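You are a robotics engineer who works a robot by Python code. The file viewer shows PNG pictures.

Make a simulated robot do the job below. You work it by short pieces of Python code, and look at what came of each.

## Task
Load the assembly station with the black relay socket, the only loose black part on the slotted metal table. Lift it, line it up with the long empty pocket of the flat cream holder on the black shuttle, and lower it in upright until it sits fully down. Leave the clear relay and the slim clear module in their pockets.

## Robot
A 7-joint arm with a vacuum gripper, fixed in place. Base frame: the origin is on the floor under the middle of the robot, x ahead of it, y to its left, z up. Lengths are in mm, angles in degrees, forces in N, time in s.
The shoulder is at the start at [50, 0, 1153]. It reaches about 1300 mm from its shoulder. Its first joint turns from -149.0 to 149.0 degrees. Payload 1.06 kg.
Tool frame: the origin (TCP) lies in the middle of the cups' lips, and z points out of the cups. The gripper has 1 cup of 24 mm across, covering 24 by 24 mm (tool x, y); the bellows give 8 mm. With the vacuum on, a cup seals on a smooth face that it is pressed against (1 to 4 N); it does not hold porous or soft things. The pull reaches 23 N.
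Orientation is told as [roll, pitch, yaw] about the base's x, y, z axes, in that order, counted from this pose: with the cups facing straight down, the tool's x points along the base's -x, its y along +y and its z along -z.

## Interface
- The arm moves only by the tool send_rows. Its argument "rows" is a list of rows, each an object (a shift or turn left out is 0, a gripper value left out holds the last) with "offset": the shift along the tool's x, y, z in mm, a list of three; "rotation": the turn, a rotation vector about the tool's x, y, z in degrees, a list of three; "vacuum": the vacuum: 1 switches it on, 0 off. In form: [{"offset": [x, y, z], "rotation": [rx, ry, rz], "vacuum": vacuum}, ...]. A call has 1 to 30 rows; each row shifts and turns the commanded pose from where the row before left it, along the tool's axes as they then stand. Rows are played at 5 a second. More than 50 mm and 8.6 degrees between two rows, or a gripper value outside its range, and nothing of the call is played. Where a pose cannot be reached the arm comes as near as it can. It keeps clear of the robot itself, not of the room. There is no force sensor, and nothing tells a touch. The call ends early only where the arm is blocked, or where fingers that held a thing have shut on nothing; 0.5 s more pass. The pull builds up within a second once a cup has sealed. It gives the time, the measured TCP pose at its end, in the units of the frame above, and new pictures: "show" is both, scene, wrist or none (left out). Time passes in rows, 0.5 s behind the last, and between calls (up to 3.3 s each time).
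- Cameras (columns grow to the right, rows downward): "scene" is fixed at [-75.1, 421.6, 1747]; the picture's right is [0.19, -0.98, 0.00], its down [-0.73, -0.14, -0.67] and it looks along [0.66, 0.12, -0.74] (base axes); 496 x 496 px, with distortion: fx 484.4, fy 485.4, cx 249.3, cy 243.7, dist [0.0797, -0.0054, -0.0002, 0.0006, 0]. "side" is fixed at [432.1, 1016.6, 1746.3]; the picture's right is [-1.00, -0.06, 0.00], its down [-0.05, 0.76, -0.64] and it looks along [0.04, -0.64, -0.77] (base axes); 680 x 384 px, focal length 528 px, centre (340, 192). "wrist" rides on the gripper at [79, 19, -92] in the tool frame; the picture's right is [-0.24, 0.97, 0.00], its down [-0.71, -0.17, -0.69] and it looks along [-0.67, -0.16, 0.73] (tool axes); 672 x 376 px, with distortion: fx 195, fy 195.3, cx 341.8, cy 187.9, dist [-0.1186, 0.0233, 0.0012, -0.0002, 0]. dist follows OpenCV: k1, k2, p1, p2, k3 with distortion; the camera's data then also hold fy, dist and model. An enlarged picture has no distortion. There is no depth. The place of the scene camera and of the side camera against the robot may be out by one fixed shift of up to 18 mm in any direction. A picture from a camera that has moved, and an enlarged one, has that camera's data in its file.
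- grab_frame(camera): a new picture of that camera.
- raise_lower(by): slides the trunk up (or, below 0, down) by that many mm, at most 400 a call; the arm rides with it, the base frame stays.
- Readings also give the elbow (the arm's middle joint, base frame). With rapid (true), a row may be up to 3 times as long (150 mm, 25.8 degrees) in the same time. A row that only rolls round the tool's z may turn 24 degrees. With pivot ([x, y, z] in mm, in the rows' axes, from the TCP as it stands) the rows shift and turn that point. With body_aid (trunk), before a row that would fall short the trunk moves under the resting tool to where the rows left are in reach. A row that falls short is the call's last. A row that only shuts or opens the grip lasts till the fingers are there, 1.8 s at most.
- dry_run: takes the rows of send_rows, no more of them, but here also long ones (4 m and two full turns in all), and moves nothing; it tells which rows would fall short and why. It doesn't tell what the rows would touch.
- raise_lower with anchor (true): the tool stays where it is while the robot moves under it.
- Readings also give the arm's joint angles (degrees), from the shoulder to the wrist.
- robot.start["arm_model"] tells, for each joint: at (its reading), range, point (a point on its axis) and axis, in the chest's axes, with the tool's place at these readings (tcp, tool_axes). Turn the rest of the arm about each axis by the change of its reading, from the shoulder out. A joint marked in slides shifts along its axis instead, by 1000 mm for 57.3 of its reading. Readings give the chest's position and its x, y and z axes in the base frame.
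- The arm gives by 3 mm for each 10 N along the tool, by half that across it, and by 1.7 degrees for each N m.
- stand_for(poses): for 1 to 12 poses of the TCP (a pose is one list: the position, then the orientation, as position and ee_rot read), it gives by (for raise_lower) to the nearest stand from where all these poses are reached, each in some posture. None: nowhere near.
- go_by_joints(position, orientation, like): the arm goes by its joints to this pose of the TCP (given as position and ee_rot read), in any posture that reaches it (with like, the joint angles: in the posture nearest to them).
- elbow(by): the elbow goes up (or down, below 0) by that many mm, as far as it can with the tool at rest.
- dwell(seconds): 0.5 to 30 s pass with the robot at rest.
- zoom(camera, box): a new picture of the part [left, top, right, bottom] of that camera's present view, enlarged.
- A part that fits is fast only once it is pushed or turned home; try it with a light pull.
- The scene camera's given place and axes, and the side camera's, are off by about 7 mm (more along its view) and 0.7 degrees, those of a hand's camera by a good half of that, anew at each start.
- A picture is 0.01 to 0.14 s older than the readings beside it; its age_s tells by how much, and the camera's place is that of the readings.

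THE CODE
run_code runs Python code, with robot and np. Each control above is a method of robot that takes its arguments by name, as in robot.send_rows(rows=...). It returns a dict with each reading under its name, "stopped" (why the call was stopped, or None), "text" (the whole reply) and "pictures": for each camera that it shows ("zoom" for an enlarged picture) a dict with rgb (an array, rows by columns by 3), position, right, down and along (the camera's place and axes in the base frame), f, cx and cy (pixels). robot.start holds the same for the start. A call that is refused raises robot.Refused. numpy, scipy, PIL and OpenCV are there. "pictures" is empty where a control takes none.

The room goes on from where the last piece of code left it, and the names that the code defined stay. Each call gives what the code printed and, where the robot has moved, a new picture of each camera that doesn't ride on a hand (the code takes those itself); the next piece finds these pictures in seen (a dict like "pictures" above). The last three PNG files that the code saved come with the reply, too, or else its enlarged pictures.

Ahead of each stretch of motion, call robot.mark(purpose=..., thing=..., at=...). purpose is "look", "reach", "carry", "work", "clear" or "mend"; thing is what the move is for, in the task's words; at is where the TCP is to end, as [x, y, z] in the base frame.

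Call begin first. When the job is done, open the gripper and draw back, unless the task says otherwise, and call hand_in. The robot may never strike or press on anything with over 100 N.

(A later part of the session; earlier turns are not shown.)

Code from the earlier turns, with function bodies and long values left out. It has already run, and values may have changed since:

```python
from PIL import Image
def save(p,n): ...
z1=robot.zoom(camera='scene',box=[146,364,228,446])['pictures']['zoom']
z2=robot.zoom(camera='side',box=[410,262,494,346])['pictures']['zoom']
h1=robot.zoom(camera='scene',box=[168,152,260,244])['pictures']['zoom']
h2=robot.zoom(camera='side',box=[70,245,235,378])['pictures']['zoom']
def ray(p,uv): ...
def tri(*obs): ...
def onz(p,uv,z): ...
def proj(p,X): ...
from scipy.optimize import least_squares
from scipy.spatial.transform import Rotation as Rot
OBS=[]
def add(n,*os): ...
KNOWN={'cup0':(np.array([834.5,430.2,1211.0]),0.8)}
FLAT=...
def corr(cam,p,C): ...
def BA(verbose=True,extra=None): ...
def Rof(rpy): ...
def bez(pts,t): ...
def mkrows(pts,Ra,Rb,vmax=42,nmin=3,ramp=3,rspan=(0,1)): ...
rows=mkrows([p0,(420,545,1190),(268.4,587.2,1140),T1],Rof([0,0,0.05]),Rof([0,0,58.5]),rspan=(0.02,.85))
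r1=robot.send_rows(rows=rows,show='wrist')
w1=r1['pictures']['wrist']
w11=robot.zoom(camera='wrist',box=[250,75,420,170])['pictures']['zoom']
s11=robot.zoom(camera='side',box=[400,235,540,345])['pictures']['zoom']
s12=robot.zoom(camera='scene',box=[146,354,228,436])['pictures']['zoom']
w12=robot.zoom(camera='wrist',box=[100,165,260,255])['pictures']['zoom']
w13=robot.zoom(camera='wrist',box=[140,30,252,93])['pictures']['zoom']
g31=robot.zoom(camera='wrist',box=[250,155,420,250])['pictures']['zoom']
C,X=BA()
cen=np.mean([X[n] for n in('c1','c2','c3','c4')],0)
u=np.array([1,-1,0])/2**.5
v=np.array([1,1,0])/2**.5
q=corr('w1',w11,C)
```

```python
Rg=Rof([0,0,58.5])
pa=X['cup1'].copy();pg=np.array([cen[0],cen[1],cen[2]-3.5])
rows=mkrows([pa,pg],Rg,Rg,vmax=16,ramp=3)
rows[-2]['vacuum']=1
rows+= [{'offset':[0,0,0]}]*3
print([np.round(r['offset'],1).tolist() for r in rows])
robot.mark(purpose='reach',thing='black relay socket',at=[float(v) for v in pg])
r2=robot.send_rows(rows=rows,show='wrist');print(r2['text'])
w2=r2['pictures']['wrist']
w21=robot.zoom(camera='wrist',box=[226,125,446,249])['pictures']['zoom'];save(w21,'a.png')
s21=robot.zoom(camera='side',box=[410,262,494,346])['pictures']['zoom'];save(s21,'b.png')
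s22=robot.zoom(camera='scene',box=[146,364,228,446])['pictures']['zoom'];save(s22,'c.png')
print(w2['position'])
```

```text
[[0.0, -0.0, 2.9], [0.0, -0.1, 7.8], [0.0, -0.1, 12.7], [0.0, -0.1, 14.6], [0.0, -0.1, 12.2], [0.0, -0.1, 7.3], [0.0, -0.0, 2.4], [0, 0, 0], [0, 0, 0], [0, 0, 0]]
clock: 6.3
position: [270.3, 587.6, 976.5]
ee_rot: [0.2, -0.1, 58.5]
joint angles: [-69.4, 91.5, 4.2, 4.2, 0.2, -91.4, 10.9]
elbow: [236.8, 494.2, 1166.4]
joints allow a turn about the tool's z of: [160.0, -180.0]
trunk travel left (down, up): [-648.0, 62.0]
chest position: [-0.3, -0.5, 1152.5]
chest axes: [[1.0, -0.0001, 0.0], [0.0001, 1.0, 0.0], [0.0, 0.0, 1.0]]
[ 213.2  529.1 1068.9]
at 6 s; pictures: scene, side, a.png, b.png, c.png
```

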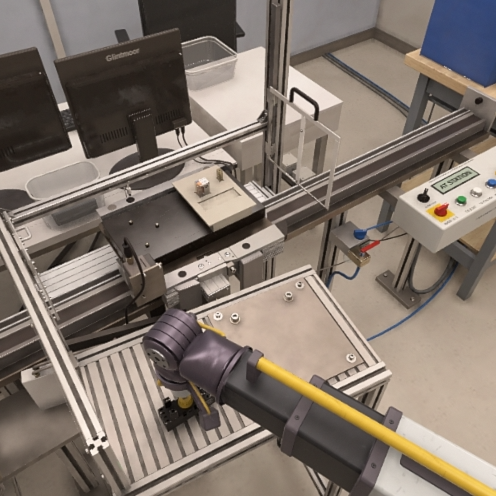

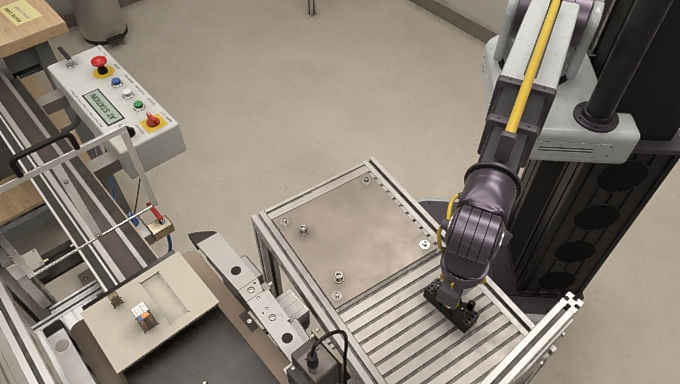

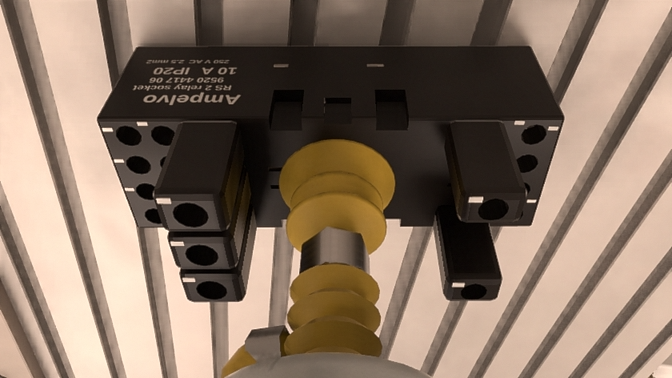

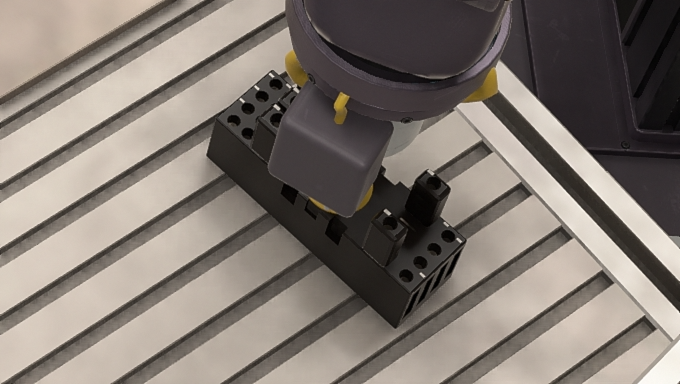

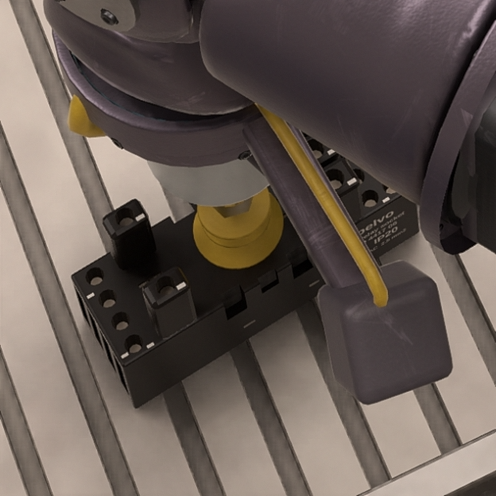

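```python
print(r2.keys())
g32=robot.zoom(camera='wrist',box=[250,155,420,250])['pictures']['zoom']
Image.fromarray(np.hstack([g31['rgb'][:,200:480],g32['rgb'][:,200:480]])).resize((1120,756)).save('a.png')
for n,uv in dict(c4=(97,119),c2=(564,117),c1=(531,225),c3=(137,227),t5=(190,214),t4=(201,255),t3=(211,290),t2=(493,209),t1=(474,291),d4=(137,46),d2=(530,46)).items(): add(n,('w2',w21,uv,1.5))
C,X=BA(False)
cen=np.mean([X[n] for n in('c1','c2','c3','c4')],0);print(cen,C['w2'],C['w1'],C['wrist'])
qa=corr('w1',w1,C);qb=corr('w2',w2,C)
print('cup now (free)',X['cup1']+qb['position']-qa['position'])
o7=robot.zoom(camera='scene',box=[120,90,300,270])['pictures']['zoom'];save(o7,'b.png')
o8=robot.zoom(camera='side',box=[0,230,270,384])['pictures']['zoom'];save(o8,'c.png')
```

```text
dict_keys(['stopped', 'text', 'clock', 'position', 'ee_rot', 'joint angles', 'elbow', "joints allow a turn about the tool's z of", 'trunk travel left (down, up)', 'chest position', 'chest axes', 'pictures'])
[269.94 585.8  978.34] [ 0.73 -0.22  0.86  0.    0.03  0.03] [-0.52  0.3  -0.54 -0.01  0.03 -0.01] [ 3.26  0.36 -0.27  0.15  0.21 -0.09]
cup now (free) [270.36 587.71 975.87]
at 6 s; pictures: a.png, b.png, c.png
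```

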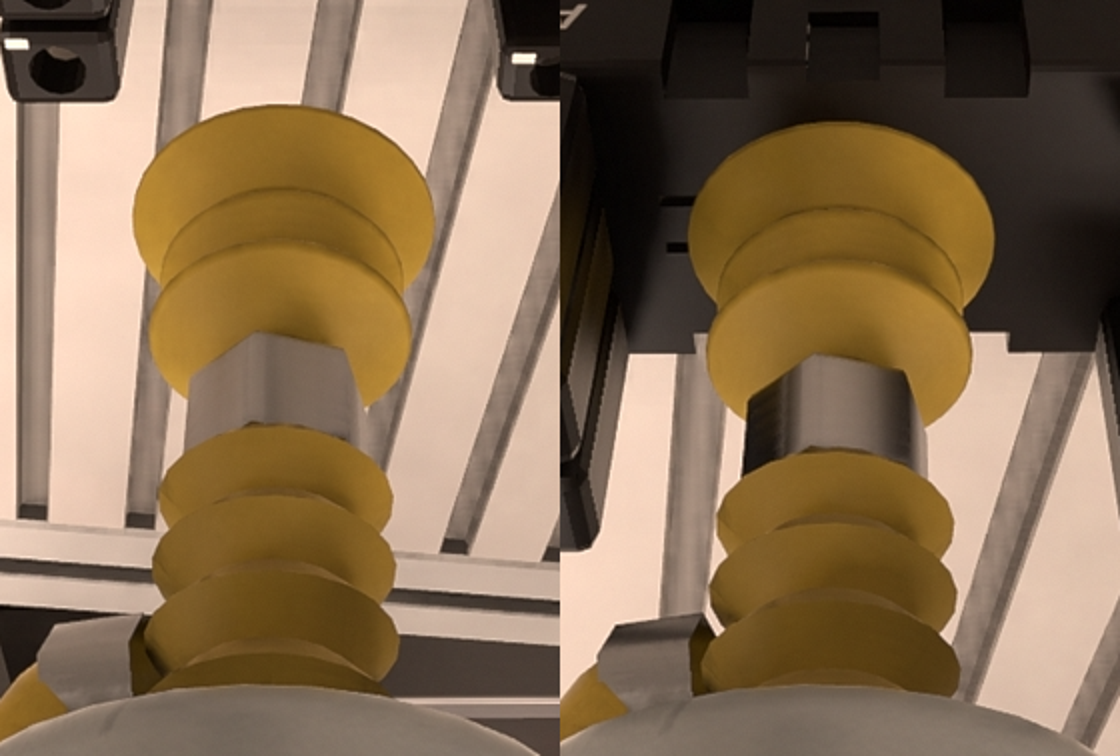

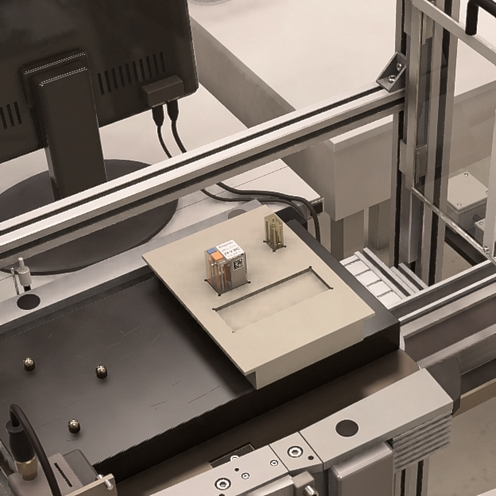

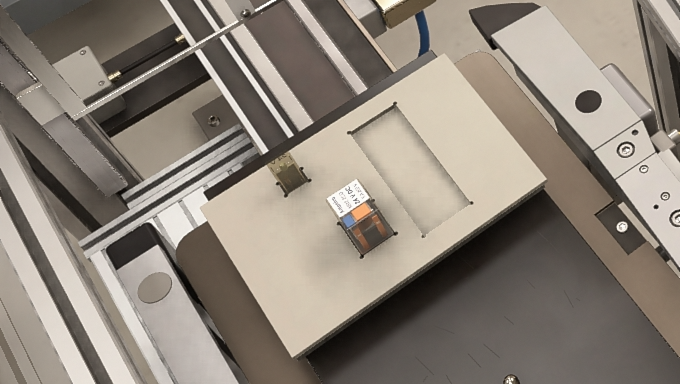

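```python
sc=corr('scene',robot.start['pictures']['scene'],C);sd=corr('side',robot.start['pictures']['side'],C)
print('sensor',tri((sc,(126,246)),(sd,(312,352))))
print('relay top',tri((corr('scene',h1,C),(168,168)),(corr('side',h2,C),(317,203))))
for z in (1050,1070,1090,1114): print(z,onz(sc,(130,174),z)[:2].sum(),onz(sd,(15,330),z)[:2].sum())
pc=np.mean([X[n] for n in 'ABCD'],0);print(pc)
robot.mark(purpose='carry',thing='black relay socket',at=[float(pc[0]),float(pc[1]),1047.0])
r3=robot.send_rows(rows=[{'offset':[0,0,-d]} for d in (3,8,12,8)],show='wrist');print(r3['text'])
w3=r3['pictures']['wrist']
w31=robot.zoom(camera='wrist',box=[226,125,446,249])['pictures']['zoom'];save(w31,'a.png')
s32=robot.zoom(camera='scene',box=[146,354,228,436])['pictures']['zoom'];save(s32,'b.png')
s31=robot.zoom(camera='side',box=[410,252,494,336])['pictures']['zoom'];save(s31,'c.png')
print(w3['position'])
```

```text
sensor (array([ 477.84,  743.65, 1109.23]), [np.float64(2.568950998210065), np.float64(2.568950998210078)])
relay top (array([ 729.85,  680.29, 1056.63]), [np.float64(0.2421101797724186), np.float64(0.24211017977250068)])
1050 1583.1834008610795 1620.9794134576964
1070 1548.1612633505183 1615.9165653683017
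1090 1513.1391258399572 1610.8537172789067
1114 1471.1125608272837 1604.7782995716327
[ 722.16  633.74 1025.22]
clock: 7.5
position: [268.2, 588.2, 1007.0]
ee_rot: [0.1, 0.0, 58.5]
joint angles: [-69.6, 94.4, 4.2, 4.2, 0.1, -94.3, 11.1]
elbow: [233.4, 496.2, 1192.4]
joints allow a turn about the tool's z of: [160.0, -180.0]
trunk travel left (down, up): [-648.0, 62.0]
chest position: [-0.4, -0.5, 1152.5]
chest axes: [[1.0, 0.0001, 0.0], [-0.0001, 1.0, -0.0001], [0.0, 0.0001, 1.0]]
[ 211.4  528.9 1098.3]
at 8 s; pictures: scene, side, a.png, b.png, c.png
```

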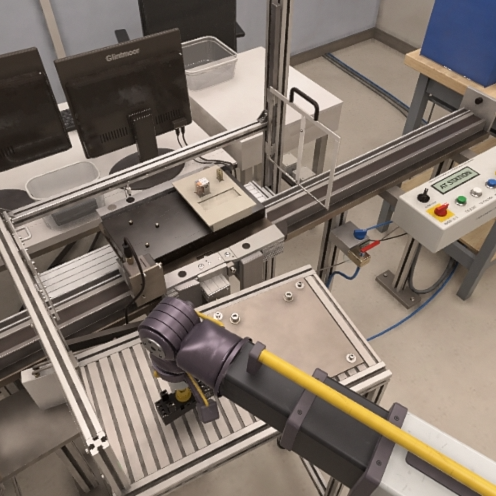

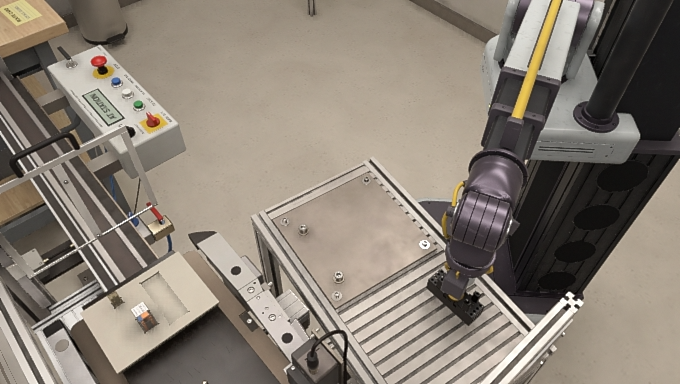

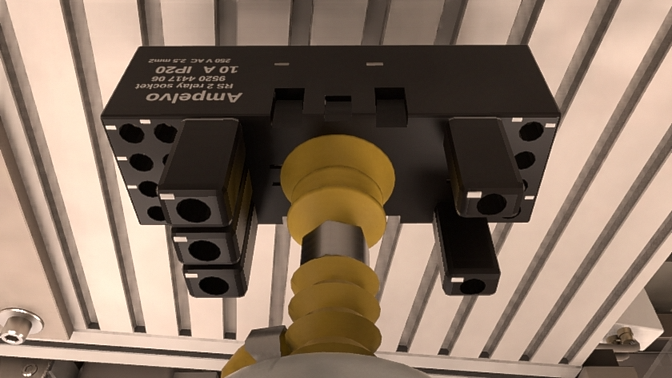

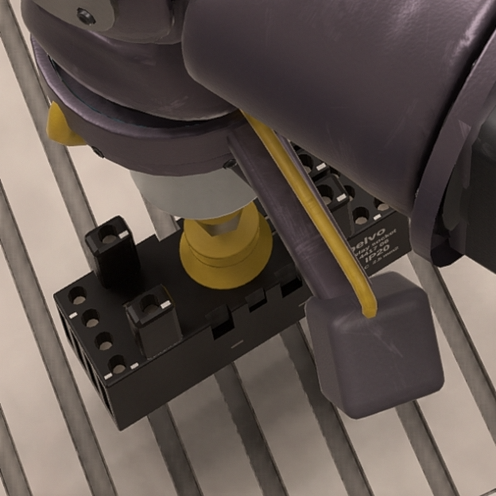

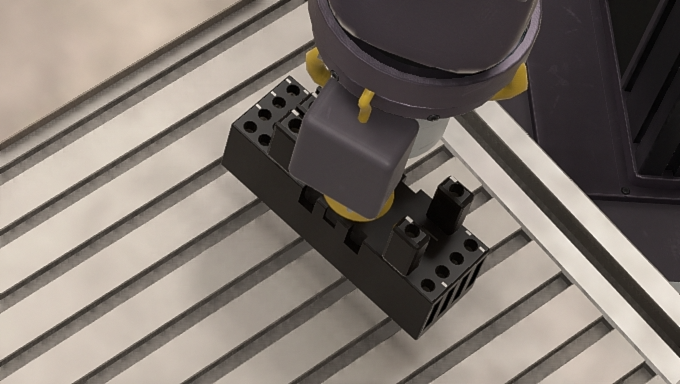

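```python
pa=np.array([268.9,587.0,1006.3]);T4=np.array([722.5,635.4,1119])
pts=[pa,(275,587,1160),(520,600,1165),(715,634,1175),T4]
print(np.array([bez(pts,t) for t in np.linspace(0,1,11)]))
rows=mkrows(pts,Rg,Rg,vmax=38,ramp=4)
d=robot.dry_run(rows=rows)['text'];print(len(rows),d)
if 'every row is in reach' in d:
    r4=robot.send_rows(rows=rows,show='wrist');print(r4['text'])
    w4=r4['pictures']['wrist'];save(w4,'a.png')
    w41=robot.zoom(camera='wrist',box=[226,125,446,249])['pictures']['zoom'];save(w41,'b.png')
    w42=robot.zoom(camera='wrist',box=[256,72,416,162])['pictures']['zoom'];save(w42,'c.png')
    print(w4['position'])
```

```text
[[ 268.9   587.   1006.3 ]
 [ 284.53  587.81 1059.45]
 [ 322.11  590.28 1098.13]
 [ 375.25  594.39 1125.22]
 [ 437.92  599.95 1143.06]
 [ 504.46  606.65 1153.46]
 [ 569.58  614.01 1157.66]
 [ 628.33  621.41 1156.41]
 [ 676.14  628.07 1149.87]
 [ 708.82  633.09 1137.7 ]
 [ 722.5   635.4  1119.  ]]
19 every row is in reach
clock: 11.6
position: [724.6, 635.2, 1118.0]
ee_rot: [0.1, 0.0, 58.5]
joint angles: [-43.2, 99.8, 13.2, 13.2, 0.1, -99.8, -15.3]
elbow: [652.3, 566.8, 1294.1]
joints allow a turn about the tool's z of: [180.0, -150.0]
trunk travel left (down, up): [-648.0, 62.0]
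chest position: [-0.2, -0.5, 1152.5]
chest axes: [[1.0, 0.0, -0.0001], [0.0, 1.0, -0.0001], [0.0001, 0.0001, 1.0]]
[ 667.4  577.4 1209.9]
at 12 s; pictures: scene, side, a.png, b.png, c.png
```

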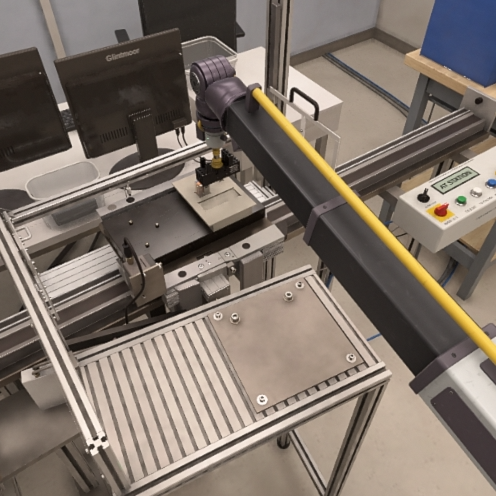

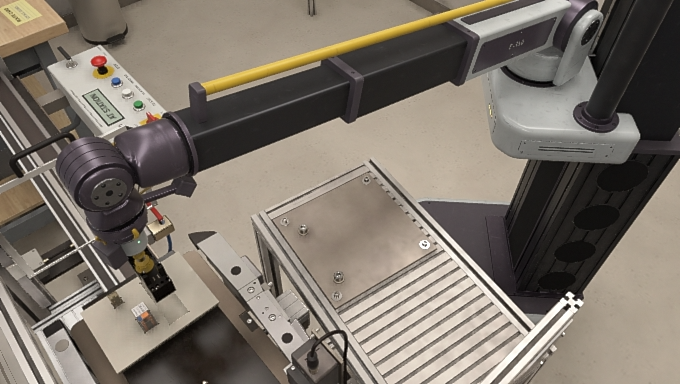

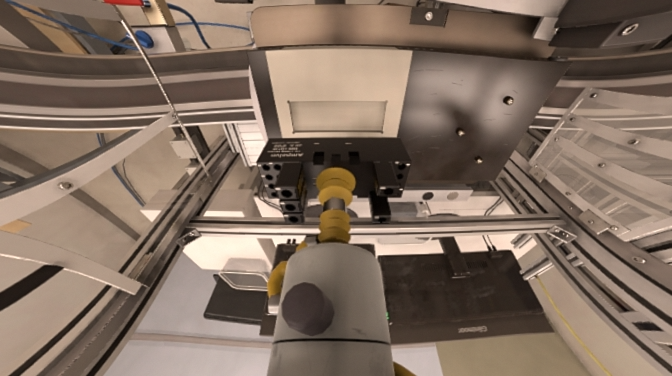

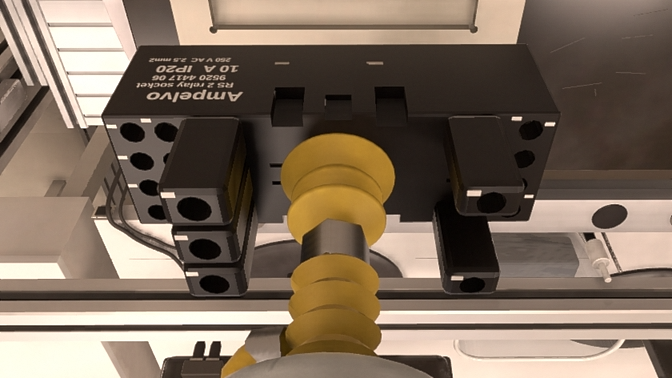

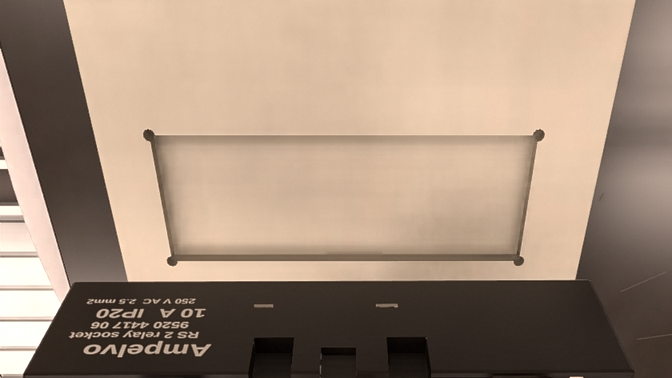

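```python
s41=robot.zoom(camera='scene',box=[176,138,259,221])['pictures']['zoom']
s42=robot.zoom(camera='side',box=[100,243,213,307])['pictures']['zoom']
w43=robot.zoom(camera='wrist',box=[246,40,436,146])['pictures']['zoom']
def up(p,n,k=2): Image.fromarray(p['rgb']).resize((p['rgb'].shape[1]*k,p['rgb'].shape[0]*k),Image.BICUBIC).save(n)
up(s41,'a.png');up(s42,'b.png');up(w43,'c.png')
```

```text
at 12 s; pictures: a.png, b.png, c.png
```

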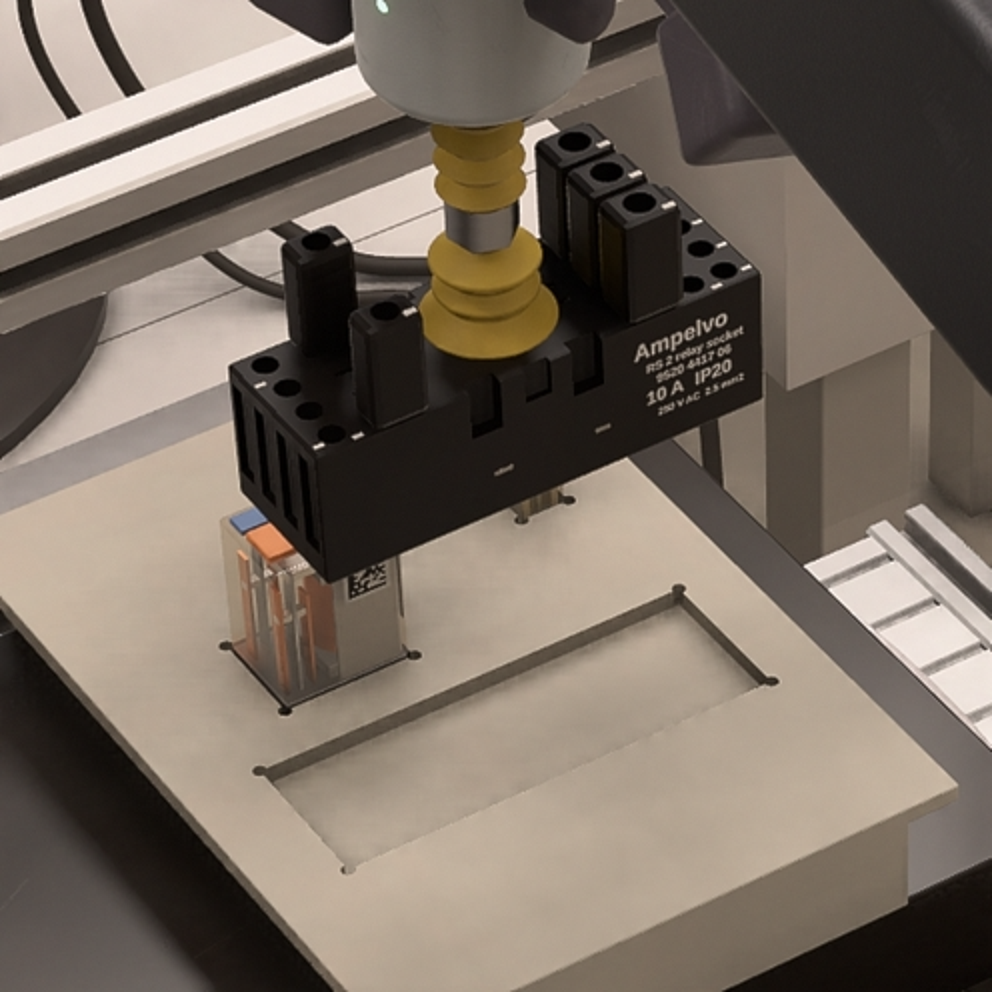

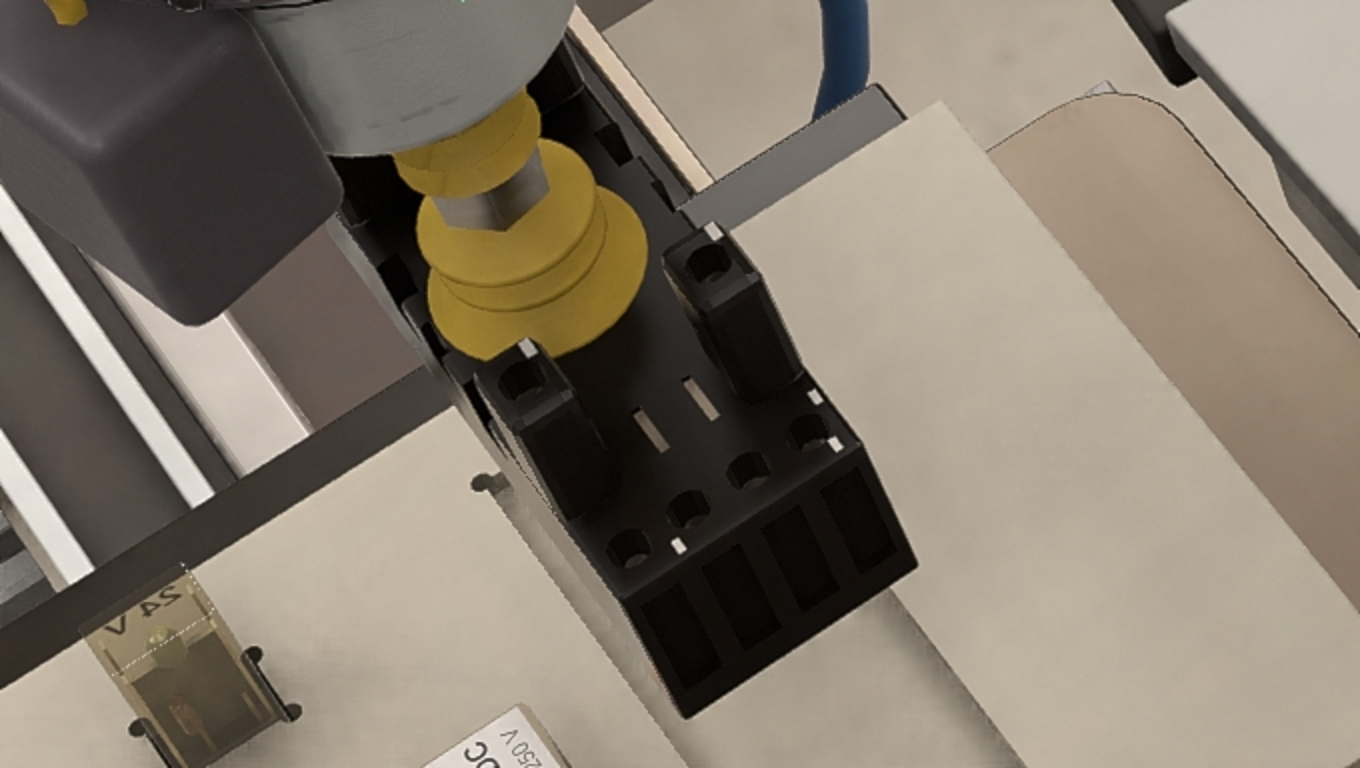

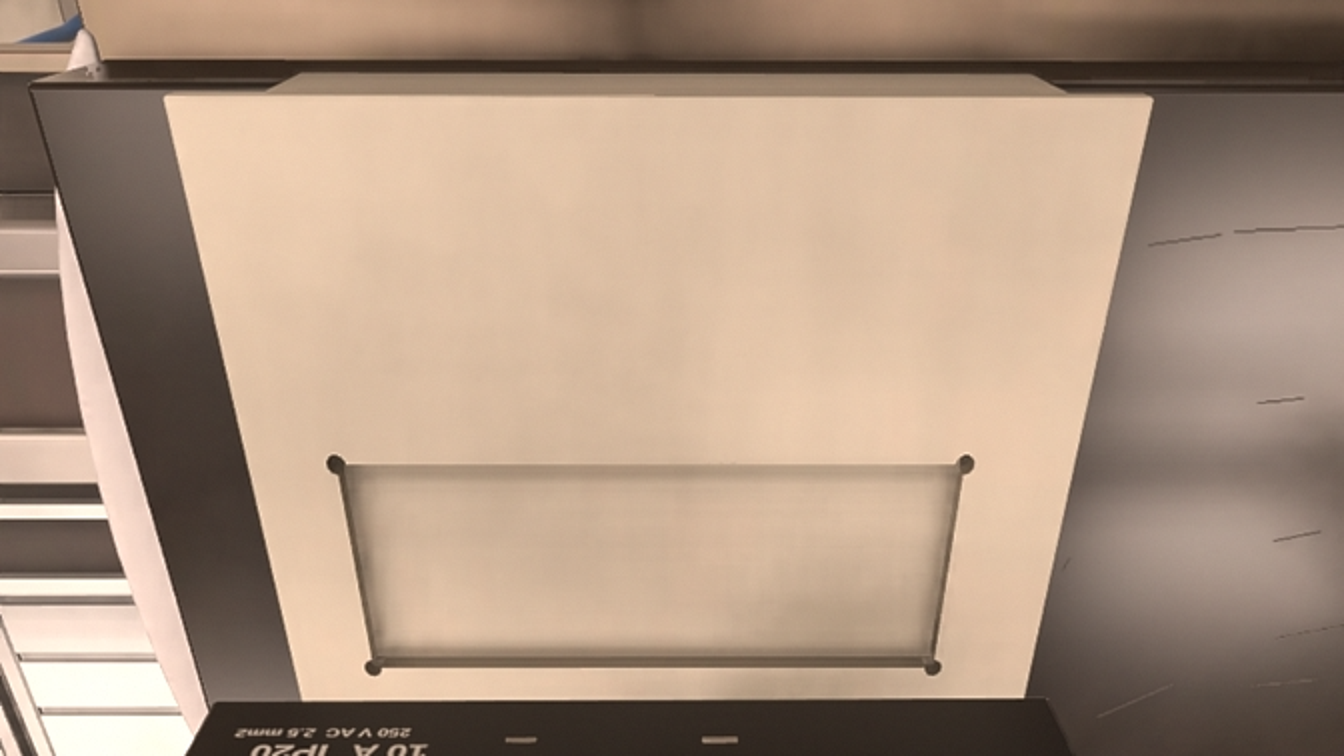

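```python
H=lambda a,b:(a/2,b/2)
for n,uv in dict(C=(149,134.5),D=(539,134.5),B=(172,261),A=(519,261)).items(): add(n,('w4',w42,uv,.7))
for n,uv in dict(h3=H(164,97),h4=H(1153,98),C=H(335,464),D=H(965,464),B=H(373,667),A=H(933,667)).items(): add(n,('w4',w43,uv,.7))
for n,uv in dict(A=H(260,771),B=H(678,589),C=H(771,681),D=H(348,870),h3=H(958,788)).items(): add(n,('scene',s41,uv,.7))
add('B',('side',s42,H(482,483),.7));add('h3',('side',s42,H(940,100),1))
for n,uv in dict(c4=(101,116),c2=(562,114),c1=(529,221),c3=(140,224),t5=(194,208),t4=(205,249),t3=(214,284),t2=(491,203),t1=(472,285),d4=(138,45),d2=(528,44)).items(): add('4'+n,('w4',w41,uv,1))
for n,uv in dict(c1=H(229,367),c2=H(318,457),c4=H(761,270),d1=H(243,491),d2=H(329,584),d4=H(762,397),t1=H(316,241),t2=H(387,311),t3=H(573,141),t4=H(606,172),t5=H(639,202)).items(): add('4'+n,('scene',s41,uv,1))
for n,uv in dict(c1=H(620,598),c2=H(861,441),d1=H(686,719),d2=H(918,566),t1=H(521,377),t2=H(708,261)).items(): add('4'+n,('side',s42,uv,1))
OBS[:]=[o for o in OBS if o[0]!='4c3']
C,X=BA()
pc=np.mean([X[n] for n in 'ABCD'],0);print(pc)
for n in list('ABCD')+['4c1','4c2','4c4','4d1','4d2','4d4']: d=X[n]-pc;print(n,np.array([d@u,d@v,d[2]]))
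```

```text
scene [ 0.59 -5.    4.62  0.72  0.19 -0.19] [3.7  4.09 4.77 0.11 0.13 0.08]
side [ 4.33 -1.47  0.58 -0.37  0.2  -0.  ] [4.03 3.71 4.76 0.12 0.11 0.08]
shift [ 0.57 -3.36  8.74 -0.    0.   -0.  ] [4.08 3.89 4.75 1.   1.   1.  ]
wrist [ 3.4   0.59 -0.06  0.21  0.24 -0.04] [0.64 0.68 0.89 0.12 0.11 0.09]
w0 [-0.14 -0.14  0.19 -0.04 -0.05 -0.09] [0.57 0.55 0.6  0.08 0.08 0.08]
w1 [-0.59  0.25 -0.44 -0.    0.01 -0.01] [0.51 0.48 0.54 0.07 0.07 0.07]
w2 [ 0.66 -0.34  0.97  0.01  0.03  0.02] [0.52 0.49 0.58 0.08 0.08 0.07]
w4 [ 0.26  0.26 -0.62  0.05  0.02  0.07] [0.53 0.5  0.55 0.08 0.07 0.08]
4c1 [ 703.1   677.17 1118.67] [0.74 0.66 0.84] w4:-0.3,-0.3 scene:-0.3,-1.1 side:0.5,0.2
4c2 [ 681.41  655.55 1118.84] [0.7  0.63 0.82] w4:-0.2,0.0 scene:-0.4,-0.1 side:0.2,-0.1
4c4 [ 744.65  590.79 1120.69] [1.65 0.69 1.72] w4:-0.3,-0.1 scene:-0.7,0.2
4d1 [ 703.48  676.97 1089.86] [0.78 0.68 0.94] scene:-0.3,0.3 side:-0.2,-0.2
4d2 [ 681.65  655.63 1090.06] [0.71 0.64 0.84] w4:-0.3,0.0 scene:-0.5,-0.0 side:0.2,-0.2
4d4 [ 745.87  590.64 1091.31] [1.17 0.67 1.38] w4:0.4,0.1 scene:0.7,-0.1
4t1 [ 712.73  662.19 1140.51] [0.73 0.65 0.82] w4:-0.1,0.4 scene:0.6,-0.1 side:0.4,0.5
4t2 [ 696.31  645.79 1140.38] [0.7  0.63 0.81] w4:-0.2,-0.1 scene:-0.4,-0.3 side:0.2,-0.0
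4t3 [ 750.11  625.32 1139.7 ] [1.84 0.98 1.6 ] w4:-0.0,0.2 scene:0.1,0.4
4t4 [ 741.77  617.47 1140.25] [1.93 0.97 1.77] w4:0.0,0.1 scene:0.1,0.2
4t5 [ 733.4   609.54 1140.92] [1.9  0.91 1.88] w4:0.1,0.4 scene:0.5,0.5
A [ 701.15  678.11 1024.5 ] [0.74 0.69 0.85] scene:-0.7,0.8 side:-0.6,-0.4 w4:-0.1,-0.3 w4:0.0,0.1 scene:-0.1,0.0
B [ 766.81  612.24 1024.55] [0.75 0.69 0.85] scene:0.3,-0.3 side:-0.1,0.5 w0:-1.3,-0.5 w4:0.2,-0.2 w4:0.1,0.1 scene:0.2,0.2 side:-0.1,-0.0
C [ 743.93  589.33 1024.55] [0.73 0.67 0.85] scene:0.3,0.5 side:-0.5,-0.1 w4:-0.1,0.2 w4:0.3,-0.1 scene:0.2,0.4
D [ 678.15  655.22 1024.49] [0.71 0.66 0.84] scene:0.3,0.6 side:-0.4,-0.1 w4:0.0,0.2 w4:0.2,-0.1 scene:0.2,0.1
b1 [459.03 578.09 964.19] [0.84 0.69 0.97] scene:-0.9,-0.0 side:0.0,-0.9 w1:-0.1,0.1
b2 [458.59 543.37 968.48] [0.85 0.66 0.98] scene:0.0,0.3 side:-0.4,0.7 w1:-0.1,-0.2
b3 [530.43 447.62 968.41] [0.89 0.7  0.98] scene:-0.2,0.5 side:0.1,0.6 w1:-0.3,0.4
b4 [566.91 428.48 964.26] [0.92 0.74 0.97] scene:0.1,-0.5 side:-0.0,-1.5 w1:0.5,-0.4
b5 [416.73 317.14 964.2 ] [0.9  0.91 0.98] scene:-0.3,-0.5 side:0.6,-0.7
b6 [307.32 463.54 964.26] [0.68 0.65 0.98] scene:1.0,-1.1 side:-0.3,-0.6 w1:0.4,-0.2
blue [1063.48  -28.21  901.64] [39.66 63.64 52.84] side:0.6,1.1 w0:-0.2,0.9
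c1 [248.57 629.04 978.07] [0.73 0.71 0.91] scene:-0.5,-0.3 side:-0.5,0.2 w1:-0.0,-1.0 w2:-0.1,0.1
c2 [226.98 607.6  977.9 ] [0.72 0.71 0.91] scene:0.3,-1.4 side:-0.3,-0.6 w1:0.9,-0.4 w2:0.5,0.1
c3 [313.3  564.53 978.01] [0.69 0.63 0.91] scene:-0.2,-0.4 side:-0.5,-0.9 w1:0.4,-0.5 w2:0.6,-0.0
c4 [291.35 543.02 978.05] [0.68 0.63 0.91] scene:0.2,-0.1 side:-0.2,0.1 w1:-0.1,0.1 w2:0.7,-0.7
cup0 [ 834.58  430.15 1211.28] [0.65 0.62 0.7 ] scene:0.3,0.1 side:0.5,0.3 w0:0.8,0.5
cup1 [ 269.56  586.4  1034.7 ] [0.6  0.59 0.65] scene:0.6,0.2 side:1.0,-0.9 w1:0.6,0.7
d1 [248.91 629.06 950.14] [0.86 0.86 1.19] side:-0.2,0.1 scene:0.0,0.7
d2 [226.83 607.4  950.14] [0.75 0.79 1.19] w1:-0.8,0.1 scene:-0.1,0.8 w2:1.3,0.2
d4 [291.26 542.79 950.12] [0.81 0.65 1.2 ] w1:-0.3,0.2 scene:-0.5,1.7 w2:-0.4,0.6
door_b [827.45 388.1  937.97] [2.12 1.53 2.53] scene:0.0,-0.0 side:0.0,0.0
door_s [ 910.07  476.36 1100.77] [1.34 0.95 1.43] scene:0.2,-0.7 side:0.4,0.7 w0:-0.8,0.1
door_t [ 827.    387.53 1146.92] [1.44 1.13 1.84] scene:0.9,0.6 side:-2.3,-1.9 w0:1.4,-3.2
green [969.46  73.2  918.35] [ 8.69 14.78 14.07] side:-0.4,0.2 w0:-0.2,-0.1
h1 [ 755.13  754.79 1024.47] [1.02 0.9  0.87] scene:0.0,-0.2 side:0.1,0.0
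h2 [ 841.73  668.24 1024.48] [0.94 0.89 0.86] scene:-0.9,0.2 side:-0.5,-0.6 w0:-0.4,-0.2
h3 [ 722.32  549.55 1024.33] [0.69 0.65 0.85] scene:-0.7,-1.7 side:-0.8,0.5 w4:-0.0,-0.6 scene:-0.2,-1.2 side:0.2,0.4
h4 [ 636.08  636.   1024.42] [0.7  0.65 0.86] scene:0.2,-0.1 side:0.2,-2.3 w4:0.1,0.1
post [ 136.83  653.03 1114.83] [0.97 1.06 1.55] scene:-0.1,0.1 side:-0.3,-0.2
t1 [ 258.25  613.7  1000.01] [0.71 0.69 0.89] scene:0.5,1.8 side:0.1,0.7 w1:0.1,0.8 w2:-1.5,0.4
t2 [ 241.84  597.31 1000.02] [0.7  0.69 0.89] scene:-0.6,-2.5 side:0.6,0.5 w1:0.3,-1.2 w2:-1.1,-0.5
t3 [294.48 576.57 999.89] [0.69 0.64 0.89] scene:-0.1,0.9 side:0.0,-0.7 w1:-0.2,0.9 w2:0.1,0.2
t4 [286.86 568.99 999.97] [0.69 0.64 0.89] scene:0.4,0.9 side:0.4,0.6 w1:-0.5,0.8 w2:0.1,-0.1
t5 [279.13 561.5  999.96] [0.68 0.64 0.89] scene:-0.2,-0.3 side:0.8,0.4 w1:-0.8,0.1 w2:0.5,-0.2
white [1006.68   39.15  924.55] [19.65 32.37 28.65] side:0.5,-0.1 w0:0.2,0.2
[ 722.51  633.72 1024.52]
A [-46.48  16.28  -0.02]
B [46.52 16.14  0.03]
C [ 46.54 -16.25   0.02]
D [-46.57 -16.18  -0.03]
4c1 [-44.45  17.    94.14]
4c2 [-44.5  -13.64  94.32]
4c4 [ 46.02 -14.71  96.16]
4d1 [-44.04  17.13  65.33]
4d2 [-44.38 -13.41  65.54]
4d4 [ 46.98 -13.95  66.78]
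at 12 s; pictures: none, as the robot has not moved
```

```python
Buv=np.stack([u,v,[0,0,1]],1)
def model(m):
    L,W,Hh,ta,tb,tw,tw2,th=m
    return dict(c1=(-L,W,0),c2=(-L,-W,0),c3=(L,W,0),c4=(L,-W,0),d1=(-L,W,-Hh),d2=(-L,-W,-Hh),d3=(L,W,-Hh),d4=(L,-W,-Hh),t1=(ta,tw,th),t2=(ta,-tw,th),t3=(tb,tw2,th),t4=(tb,0,th),t5=(tb,-tw2,th))
def place(x,pt): return pc+Buv@(x[:3]+Rot.from_rotvec(np.radians(x[3:6])).apply(pt))
def res(x,m,obs):
    M=model(m);return np.concatenate([(proj(corr(cam,p,C),place(x,M[n]))[0]-uv)/s for n,cam,p,uv,s in obs])
m0=[45.6,15.3,28.4,-27.8,24,11.6,10.8,22]
ob0=[o for o in OBS if o[0] in model(m0)];ob4=[(o[0][1:],)+o[1:] for o in OBS if o[0][0]=='4']
s=least_squares(lambda x:np.r_[res(x[:6],x[12:],ob0),res(x[6:12],x[12:],ob4)],np.r_[Buv.T@(cen-pc),0,0,0,1,1,94,0,0,0,m0])
mm=s.x[12:];x4=s.x[6:12];print(s.x[:6],x4,mm,np.std(s.fun))
print('bottom centre',place(x4,(0,0,-mm[2]))-pc)
# pocket depth from the far wall in the wrist view
q=corr('w4',w43,C)
o,d=ray(q,H(650,656));t=((pc+16.2*v-o)@v)/(d@v);print('floor',(o+t*d-pc)[2])
for uv in [H(650,667),H(650,464),H(355,565),H(950,565)]: print(Buv.T@(onz(q,uv,pc[2])-pc))
```

```text
[-286.23 -353.76  -46.32    0.22   -0.03   -0.03] [ 1.13  1.57 94.54  0.15 -0.54 -0.19] [ 45.64  15.27  28.48 -27.94  23.93  11.62  10.71  21.63] 0.6267906371939
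bottom centre [ 2.15  0.18 66.07]
floor -3.9201451341779148
[ 0.6 16.2  0. ]
[  0.15 -16.15   0.  ]
[46.43 -1.04  0.  ]
[-46.61  -0.94   0.  ]
at 12 s; pictures: none, as the robot has not moved
```

```python
Rg2=Rof([0,0,58.6])
rows=mkrows([(0,0,0),(-2.1,-.2,-20),(-2.1,-.2,-62)],Rg,Rg2,vmax=16,ramp=3)
r5=robot.send_rows(rows=rows,show='wrist');print(r5['text'])
w5=r5['pictures']['wrist'];print(w5['position'])
w51=robot.zoom(camera='wrist',box=[246,122,426,223])['pictures']['zoom']
s51=robot.zoom(camera='scene',box=[176,148,259,231])['pictures']['zoom']
s52=robot.zoom(camera='side',box=[108,265,221,329])['pictures']['zoom']
up(w51,'a.png');up(s51,'b.png');up(s52,'c.png')
```

```text
clock: 13.3
position: [722.0, 635.8, 1058.5]
ee_rot: [0.1, 0.0, 58.5]
joint angles: [-43.4, 96.1, 12.9, 12.9, 0.1, -96.1, -15.1]
elbow: [650.1, 565.9, 1242.3]
joints allow a turn about the tool's z of: [180.0, -150.0]
trunk travel left (down, up): [-648.0, 62.0]
chest position: [-0.3, -0.4, 1152.5]
chest axes: [[1.0, 0.0, 0.0], [0.0, 1.0, -0.0001], [0.0, 0.0001, 1.0]]
[ 663.8  577.4 1150.9]
at 13 s; pictures: scene, side, a.png, b.png, c.png
```

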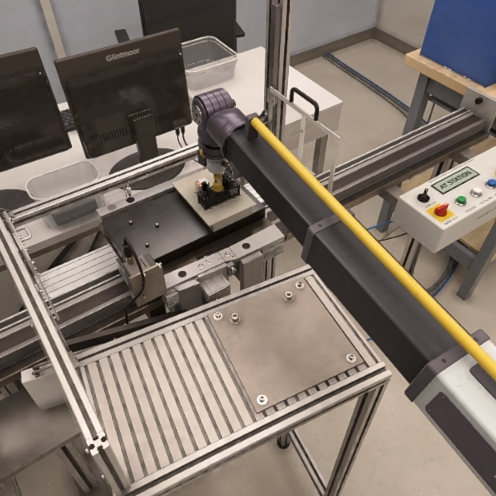

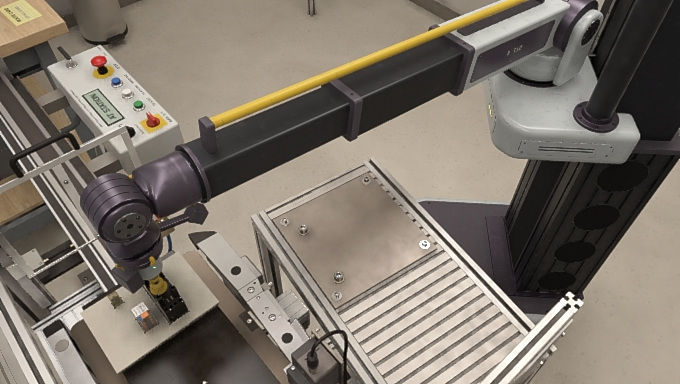

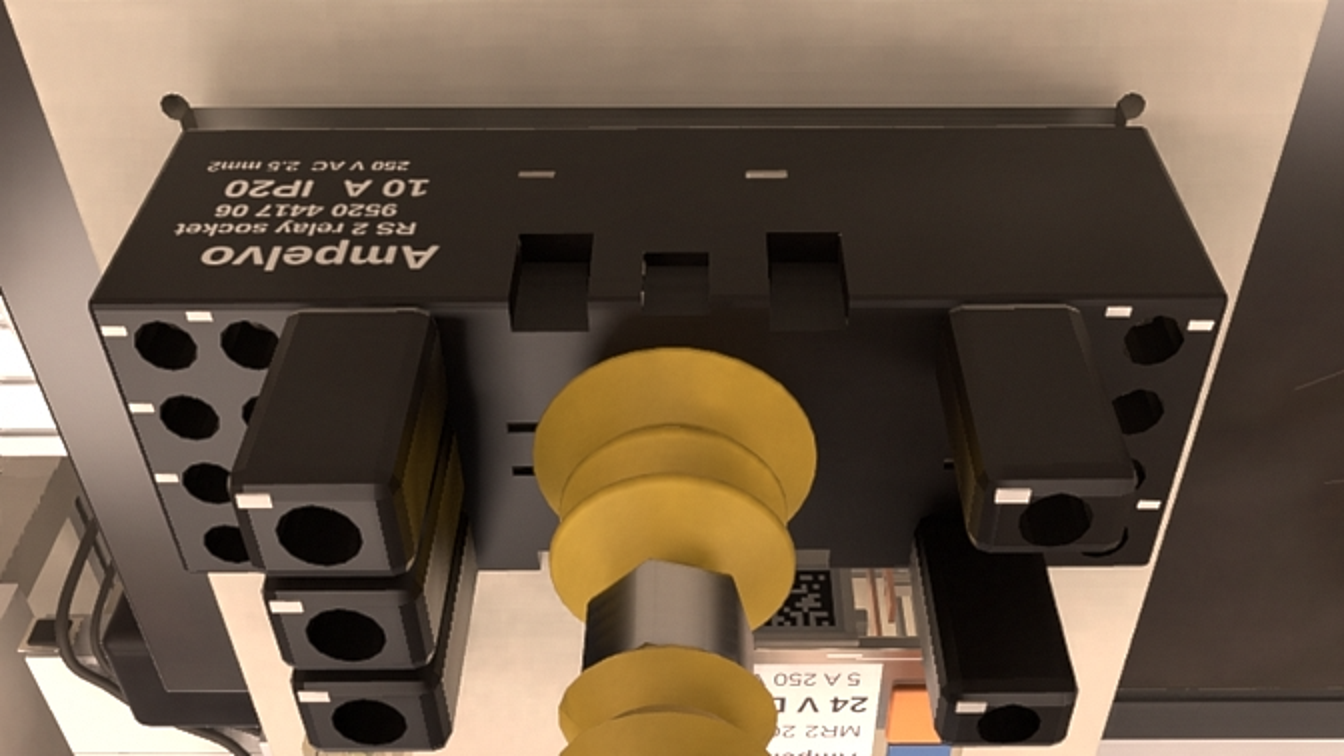

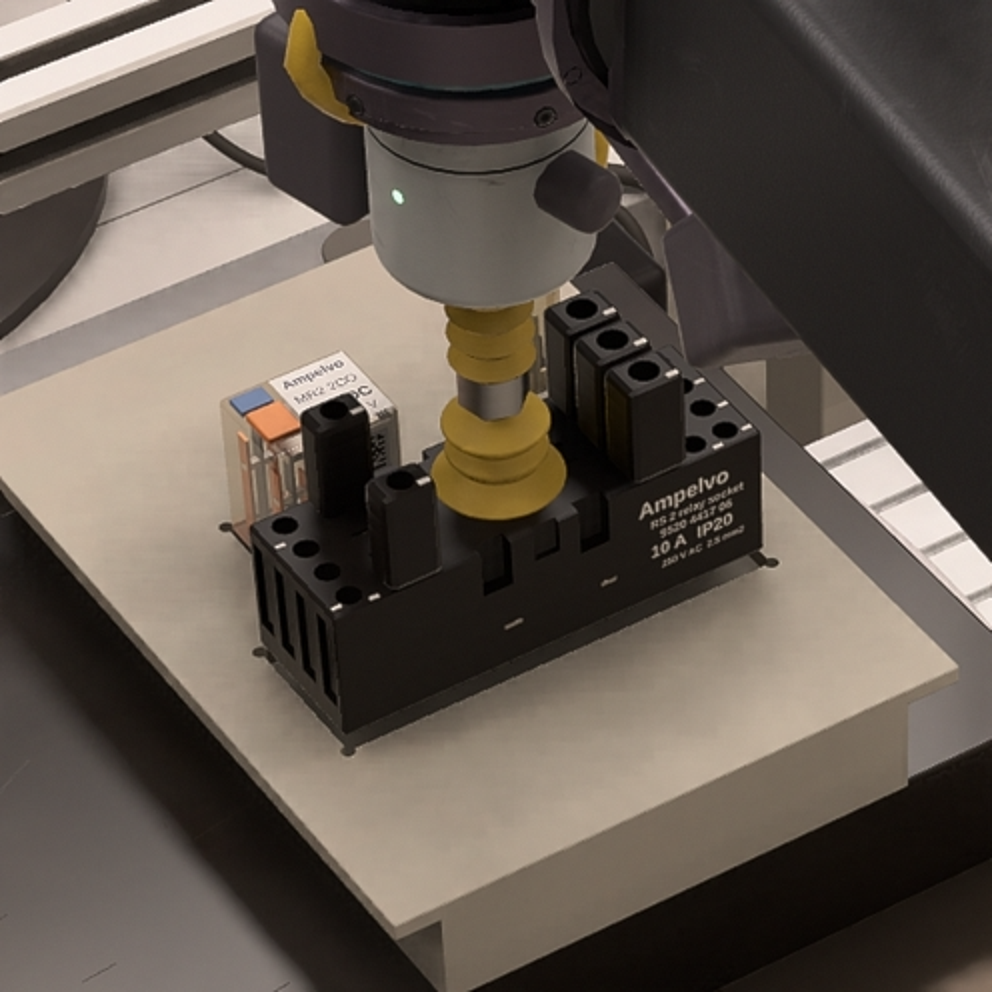

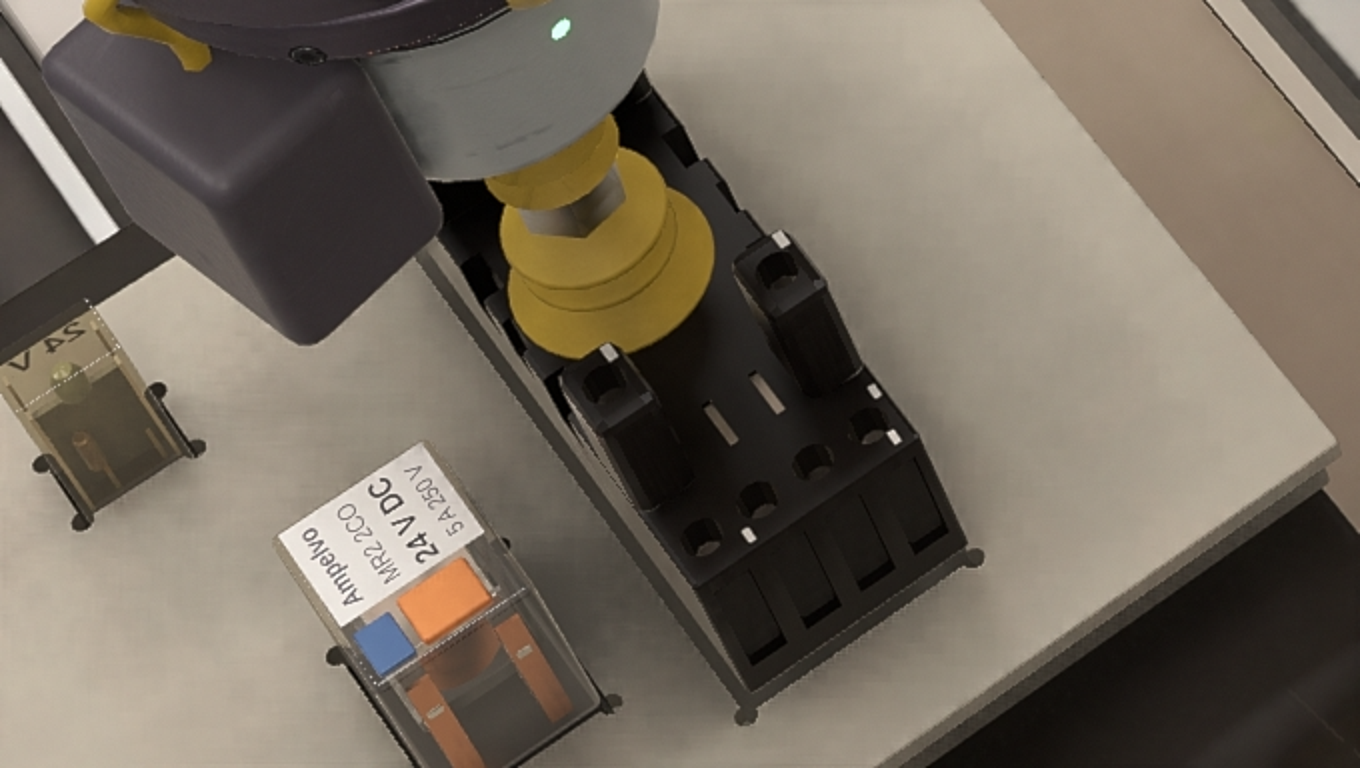

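```python
def fitpose(ob,pk,cam,x0):
    def f(x):
        C[cam]=x[6:]
        return np.r_[res(x[:6],mm,ob),np.concatenate([(proj(corr(c,p,C),X[n])[0]-uv)/.4 for n,c,p,uv in pk]),x[6:]/np.array([1,1,1,.08,.08,.08])]
    s=least_squares(f,np.r_[x0,np.zeros(6)]);f(s.x);x=s.x[:6]
    print('pose',x,'cam',s.x[6:],'rms',np.std(s.fun));print(s.fun)
    for n in ('d1','d2','d3','d4'): print(n,Buv.T@(place(x,model(mm)[n])-pc))
    print('bottom centre xyz',place(x,(0,0,-mm[2]))-pc)
    return x
def mk(cam,p,**k): return [(n,cam,p,np.array(H(*uv)),1.) for n,uv in k.items()]
ob5=mk('w5',w51,c4=(89,302),c2=(1228,296),c1=(1147,564),c3=(186,571),d4=(181,130),d2=(1144,127),t5=(319,535),t4=(346,634),t3=(369,721),t2=(1056,519),t1=(1009,722))\
 +mk('scene',s51,c1=(250,526),c2=(335,620),c4=(760,429),d1=(262,640),d2=(345,735),d4=(761,547),t1=(334,409),t2=(402,481),t3=(582,308),t4=(614,339),t5=(646,371))\
 +mk('side',s52,c1=(694,586),c2=(919,434),d1=(750,693),d2=(968,545),t1=(603,382),t2=(776,268))
pk=[(n,c,p,np.array(H(*uv))) for n,c,p,uv in [('C','w5',w51,(175,107)),('D','w5',w51,(1131,106)),('A','scene',s51,(260,652)),('D','scene',s51,(348,750)),('C','scene',s51,(771,562)),('A','side',s52,(745,715)),('D','side',s52,(973,557))]]
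x5=fitpose(ob5,pk,'w5',[0,0,33,0,0,0])
```

```text
pose [-1.47 -1.2  33.26  0.26 -0.6  -0.18] cam [ 0.2  -1.09  0.7   0.04  0.02  0.1 ] rms 0.6433987916518276
[-0.83  1.    0.49  1.1   0.39  0.18 -0.67  0.55  0.67 -0.04 -0.1  -0.07  0.43 -1.    0.2   0.16  0.26  0.82 -0.78 -0.43 -1.2   0.7  -0.24  0.02
 -0.15  0.05  0.03  1.69 -0.03  0.62  0.32  0.14  0.74  0.28  0.58  0.6  -0.24 -0.08 -0.18  0.55 -0.58  0.63 -0.79  0.39  0.63  0.1  -0.3   0.98
  0.51 -0.82 -0.46 -0.73  0.44 -0.22  0.53  0.19  0.84 -1.02 -0.23 -0.36 -0.35  0.51  0.48  2.05  0.47  1.62 -0.29  0.28  0.16  1.04  0.2  -1.09
  0.7   0.45  0.3   1.23]
d1 [-46.76  14.35   4.37]
d2 [-46.86 -16.19   4.23]
d3 [44.51 14.06  5.33]
d4 [ 44.41 -16.49   5.19]
bottom centre xyz [-1.59  0.07  4.78]
at 13 s; pictures: none, as the robot has not moved
```

```python
def mv(*ds,rot=0,**k):
    rows=[{'offset':[float(a) for a in Rg2.T@np.array(d,float)]} for d in ds]
    if rot: rows[0]['rotation']=[0,0,-rot]
    return robot.send_rows(rows=rows,show='wrist',**k)
def views():
    a=robot.zoom(camera='wrist',box=[246,122,426,223])['pictures']['zoom']
    b=robot.zoom(camera='scene',box=[176,148,259,231])['pictures']['zoom']
    c=robot.zoom(camera='side',box=[108,265,221,329])['pictures']['zoom']
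    up(a,'a.png');up(b,'b.png');up(c,'c.png');print(a['position']);return a,b,c
r6=mv((1.0,-.05,-1.6),(.4,0,-1.2),rot=0.1);print(r6['text'])
w61,s61,s62=views()
```

```text
clock: 14.2
position: [723.1, 636.3, 1055.5]
ee_rot: [0.1, 0.0, 58.5]
joint angles: [-43.3, 95.9, 12.9, 12.9, 0.1, -95.9, -15.2]
elbow: [649.2, 567.3, 1238.7]
joints allow a turn about the tool's z of: [180.0, -150.0]
trunk travel left (down, up): [-648.0, 62.0]
chest position: [-0.3, -0.4, 1152.5]
chest axes: [[1.0, 0.0, 0.0], [0.0, 1.0, -0.0002], [0.0, 0.0002, 1.0]]
[ 666.9  578.1 1146.7]
at 14 s; pictures: scene, side, a.png, b.png, c.png
```

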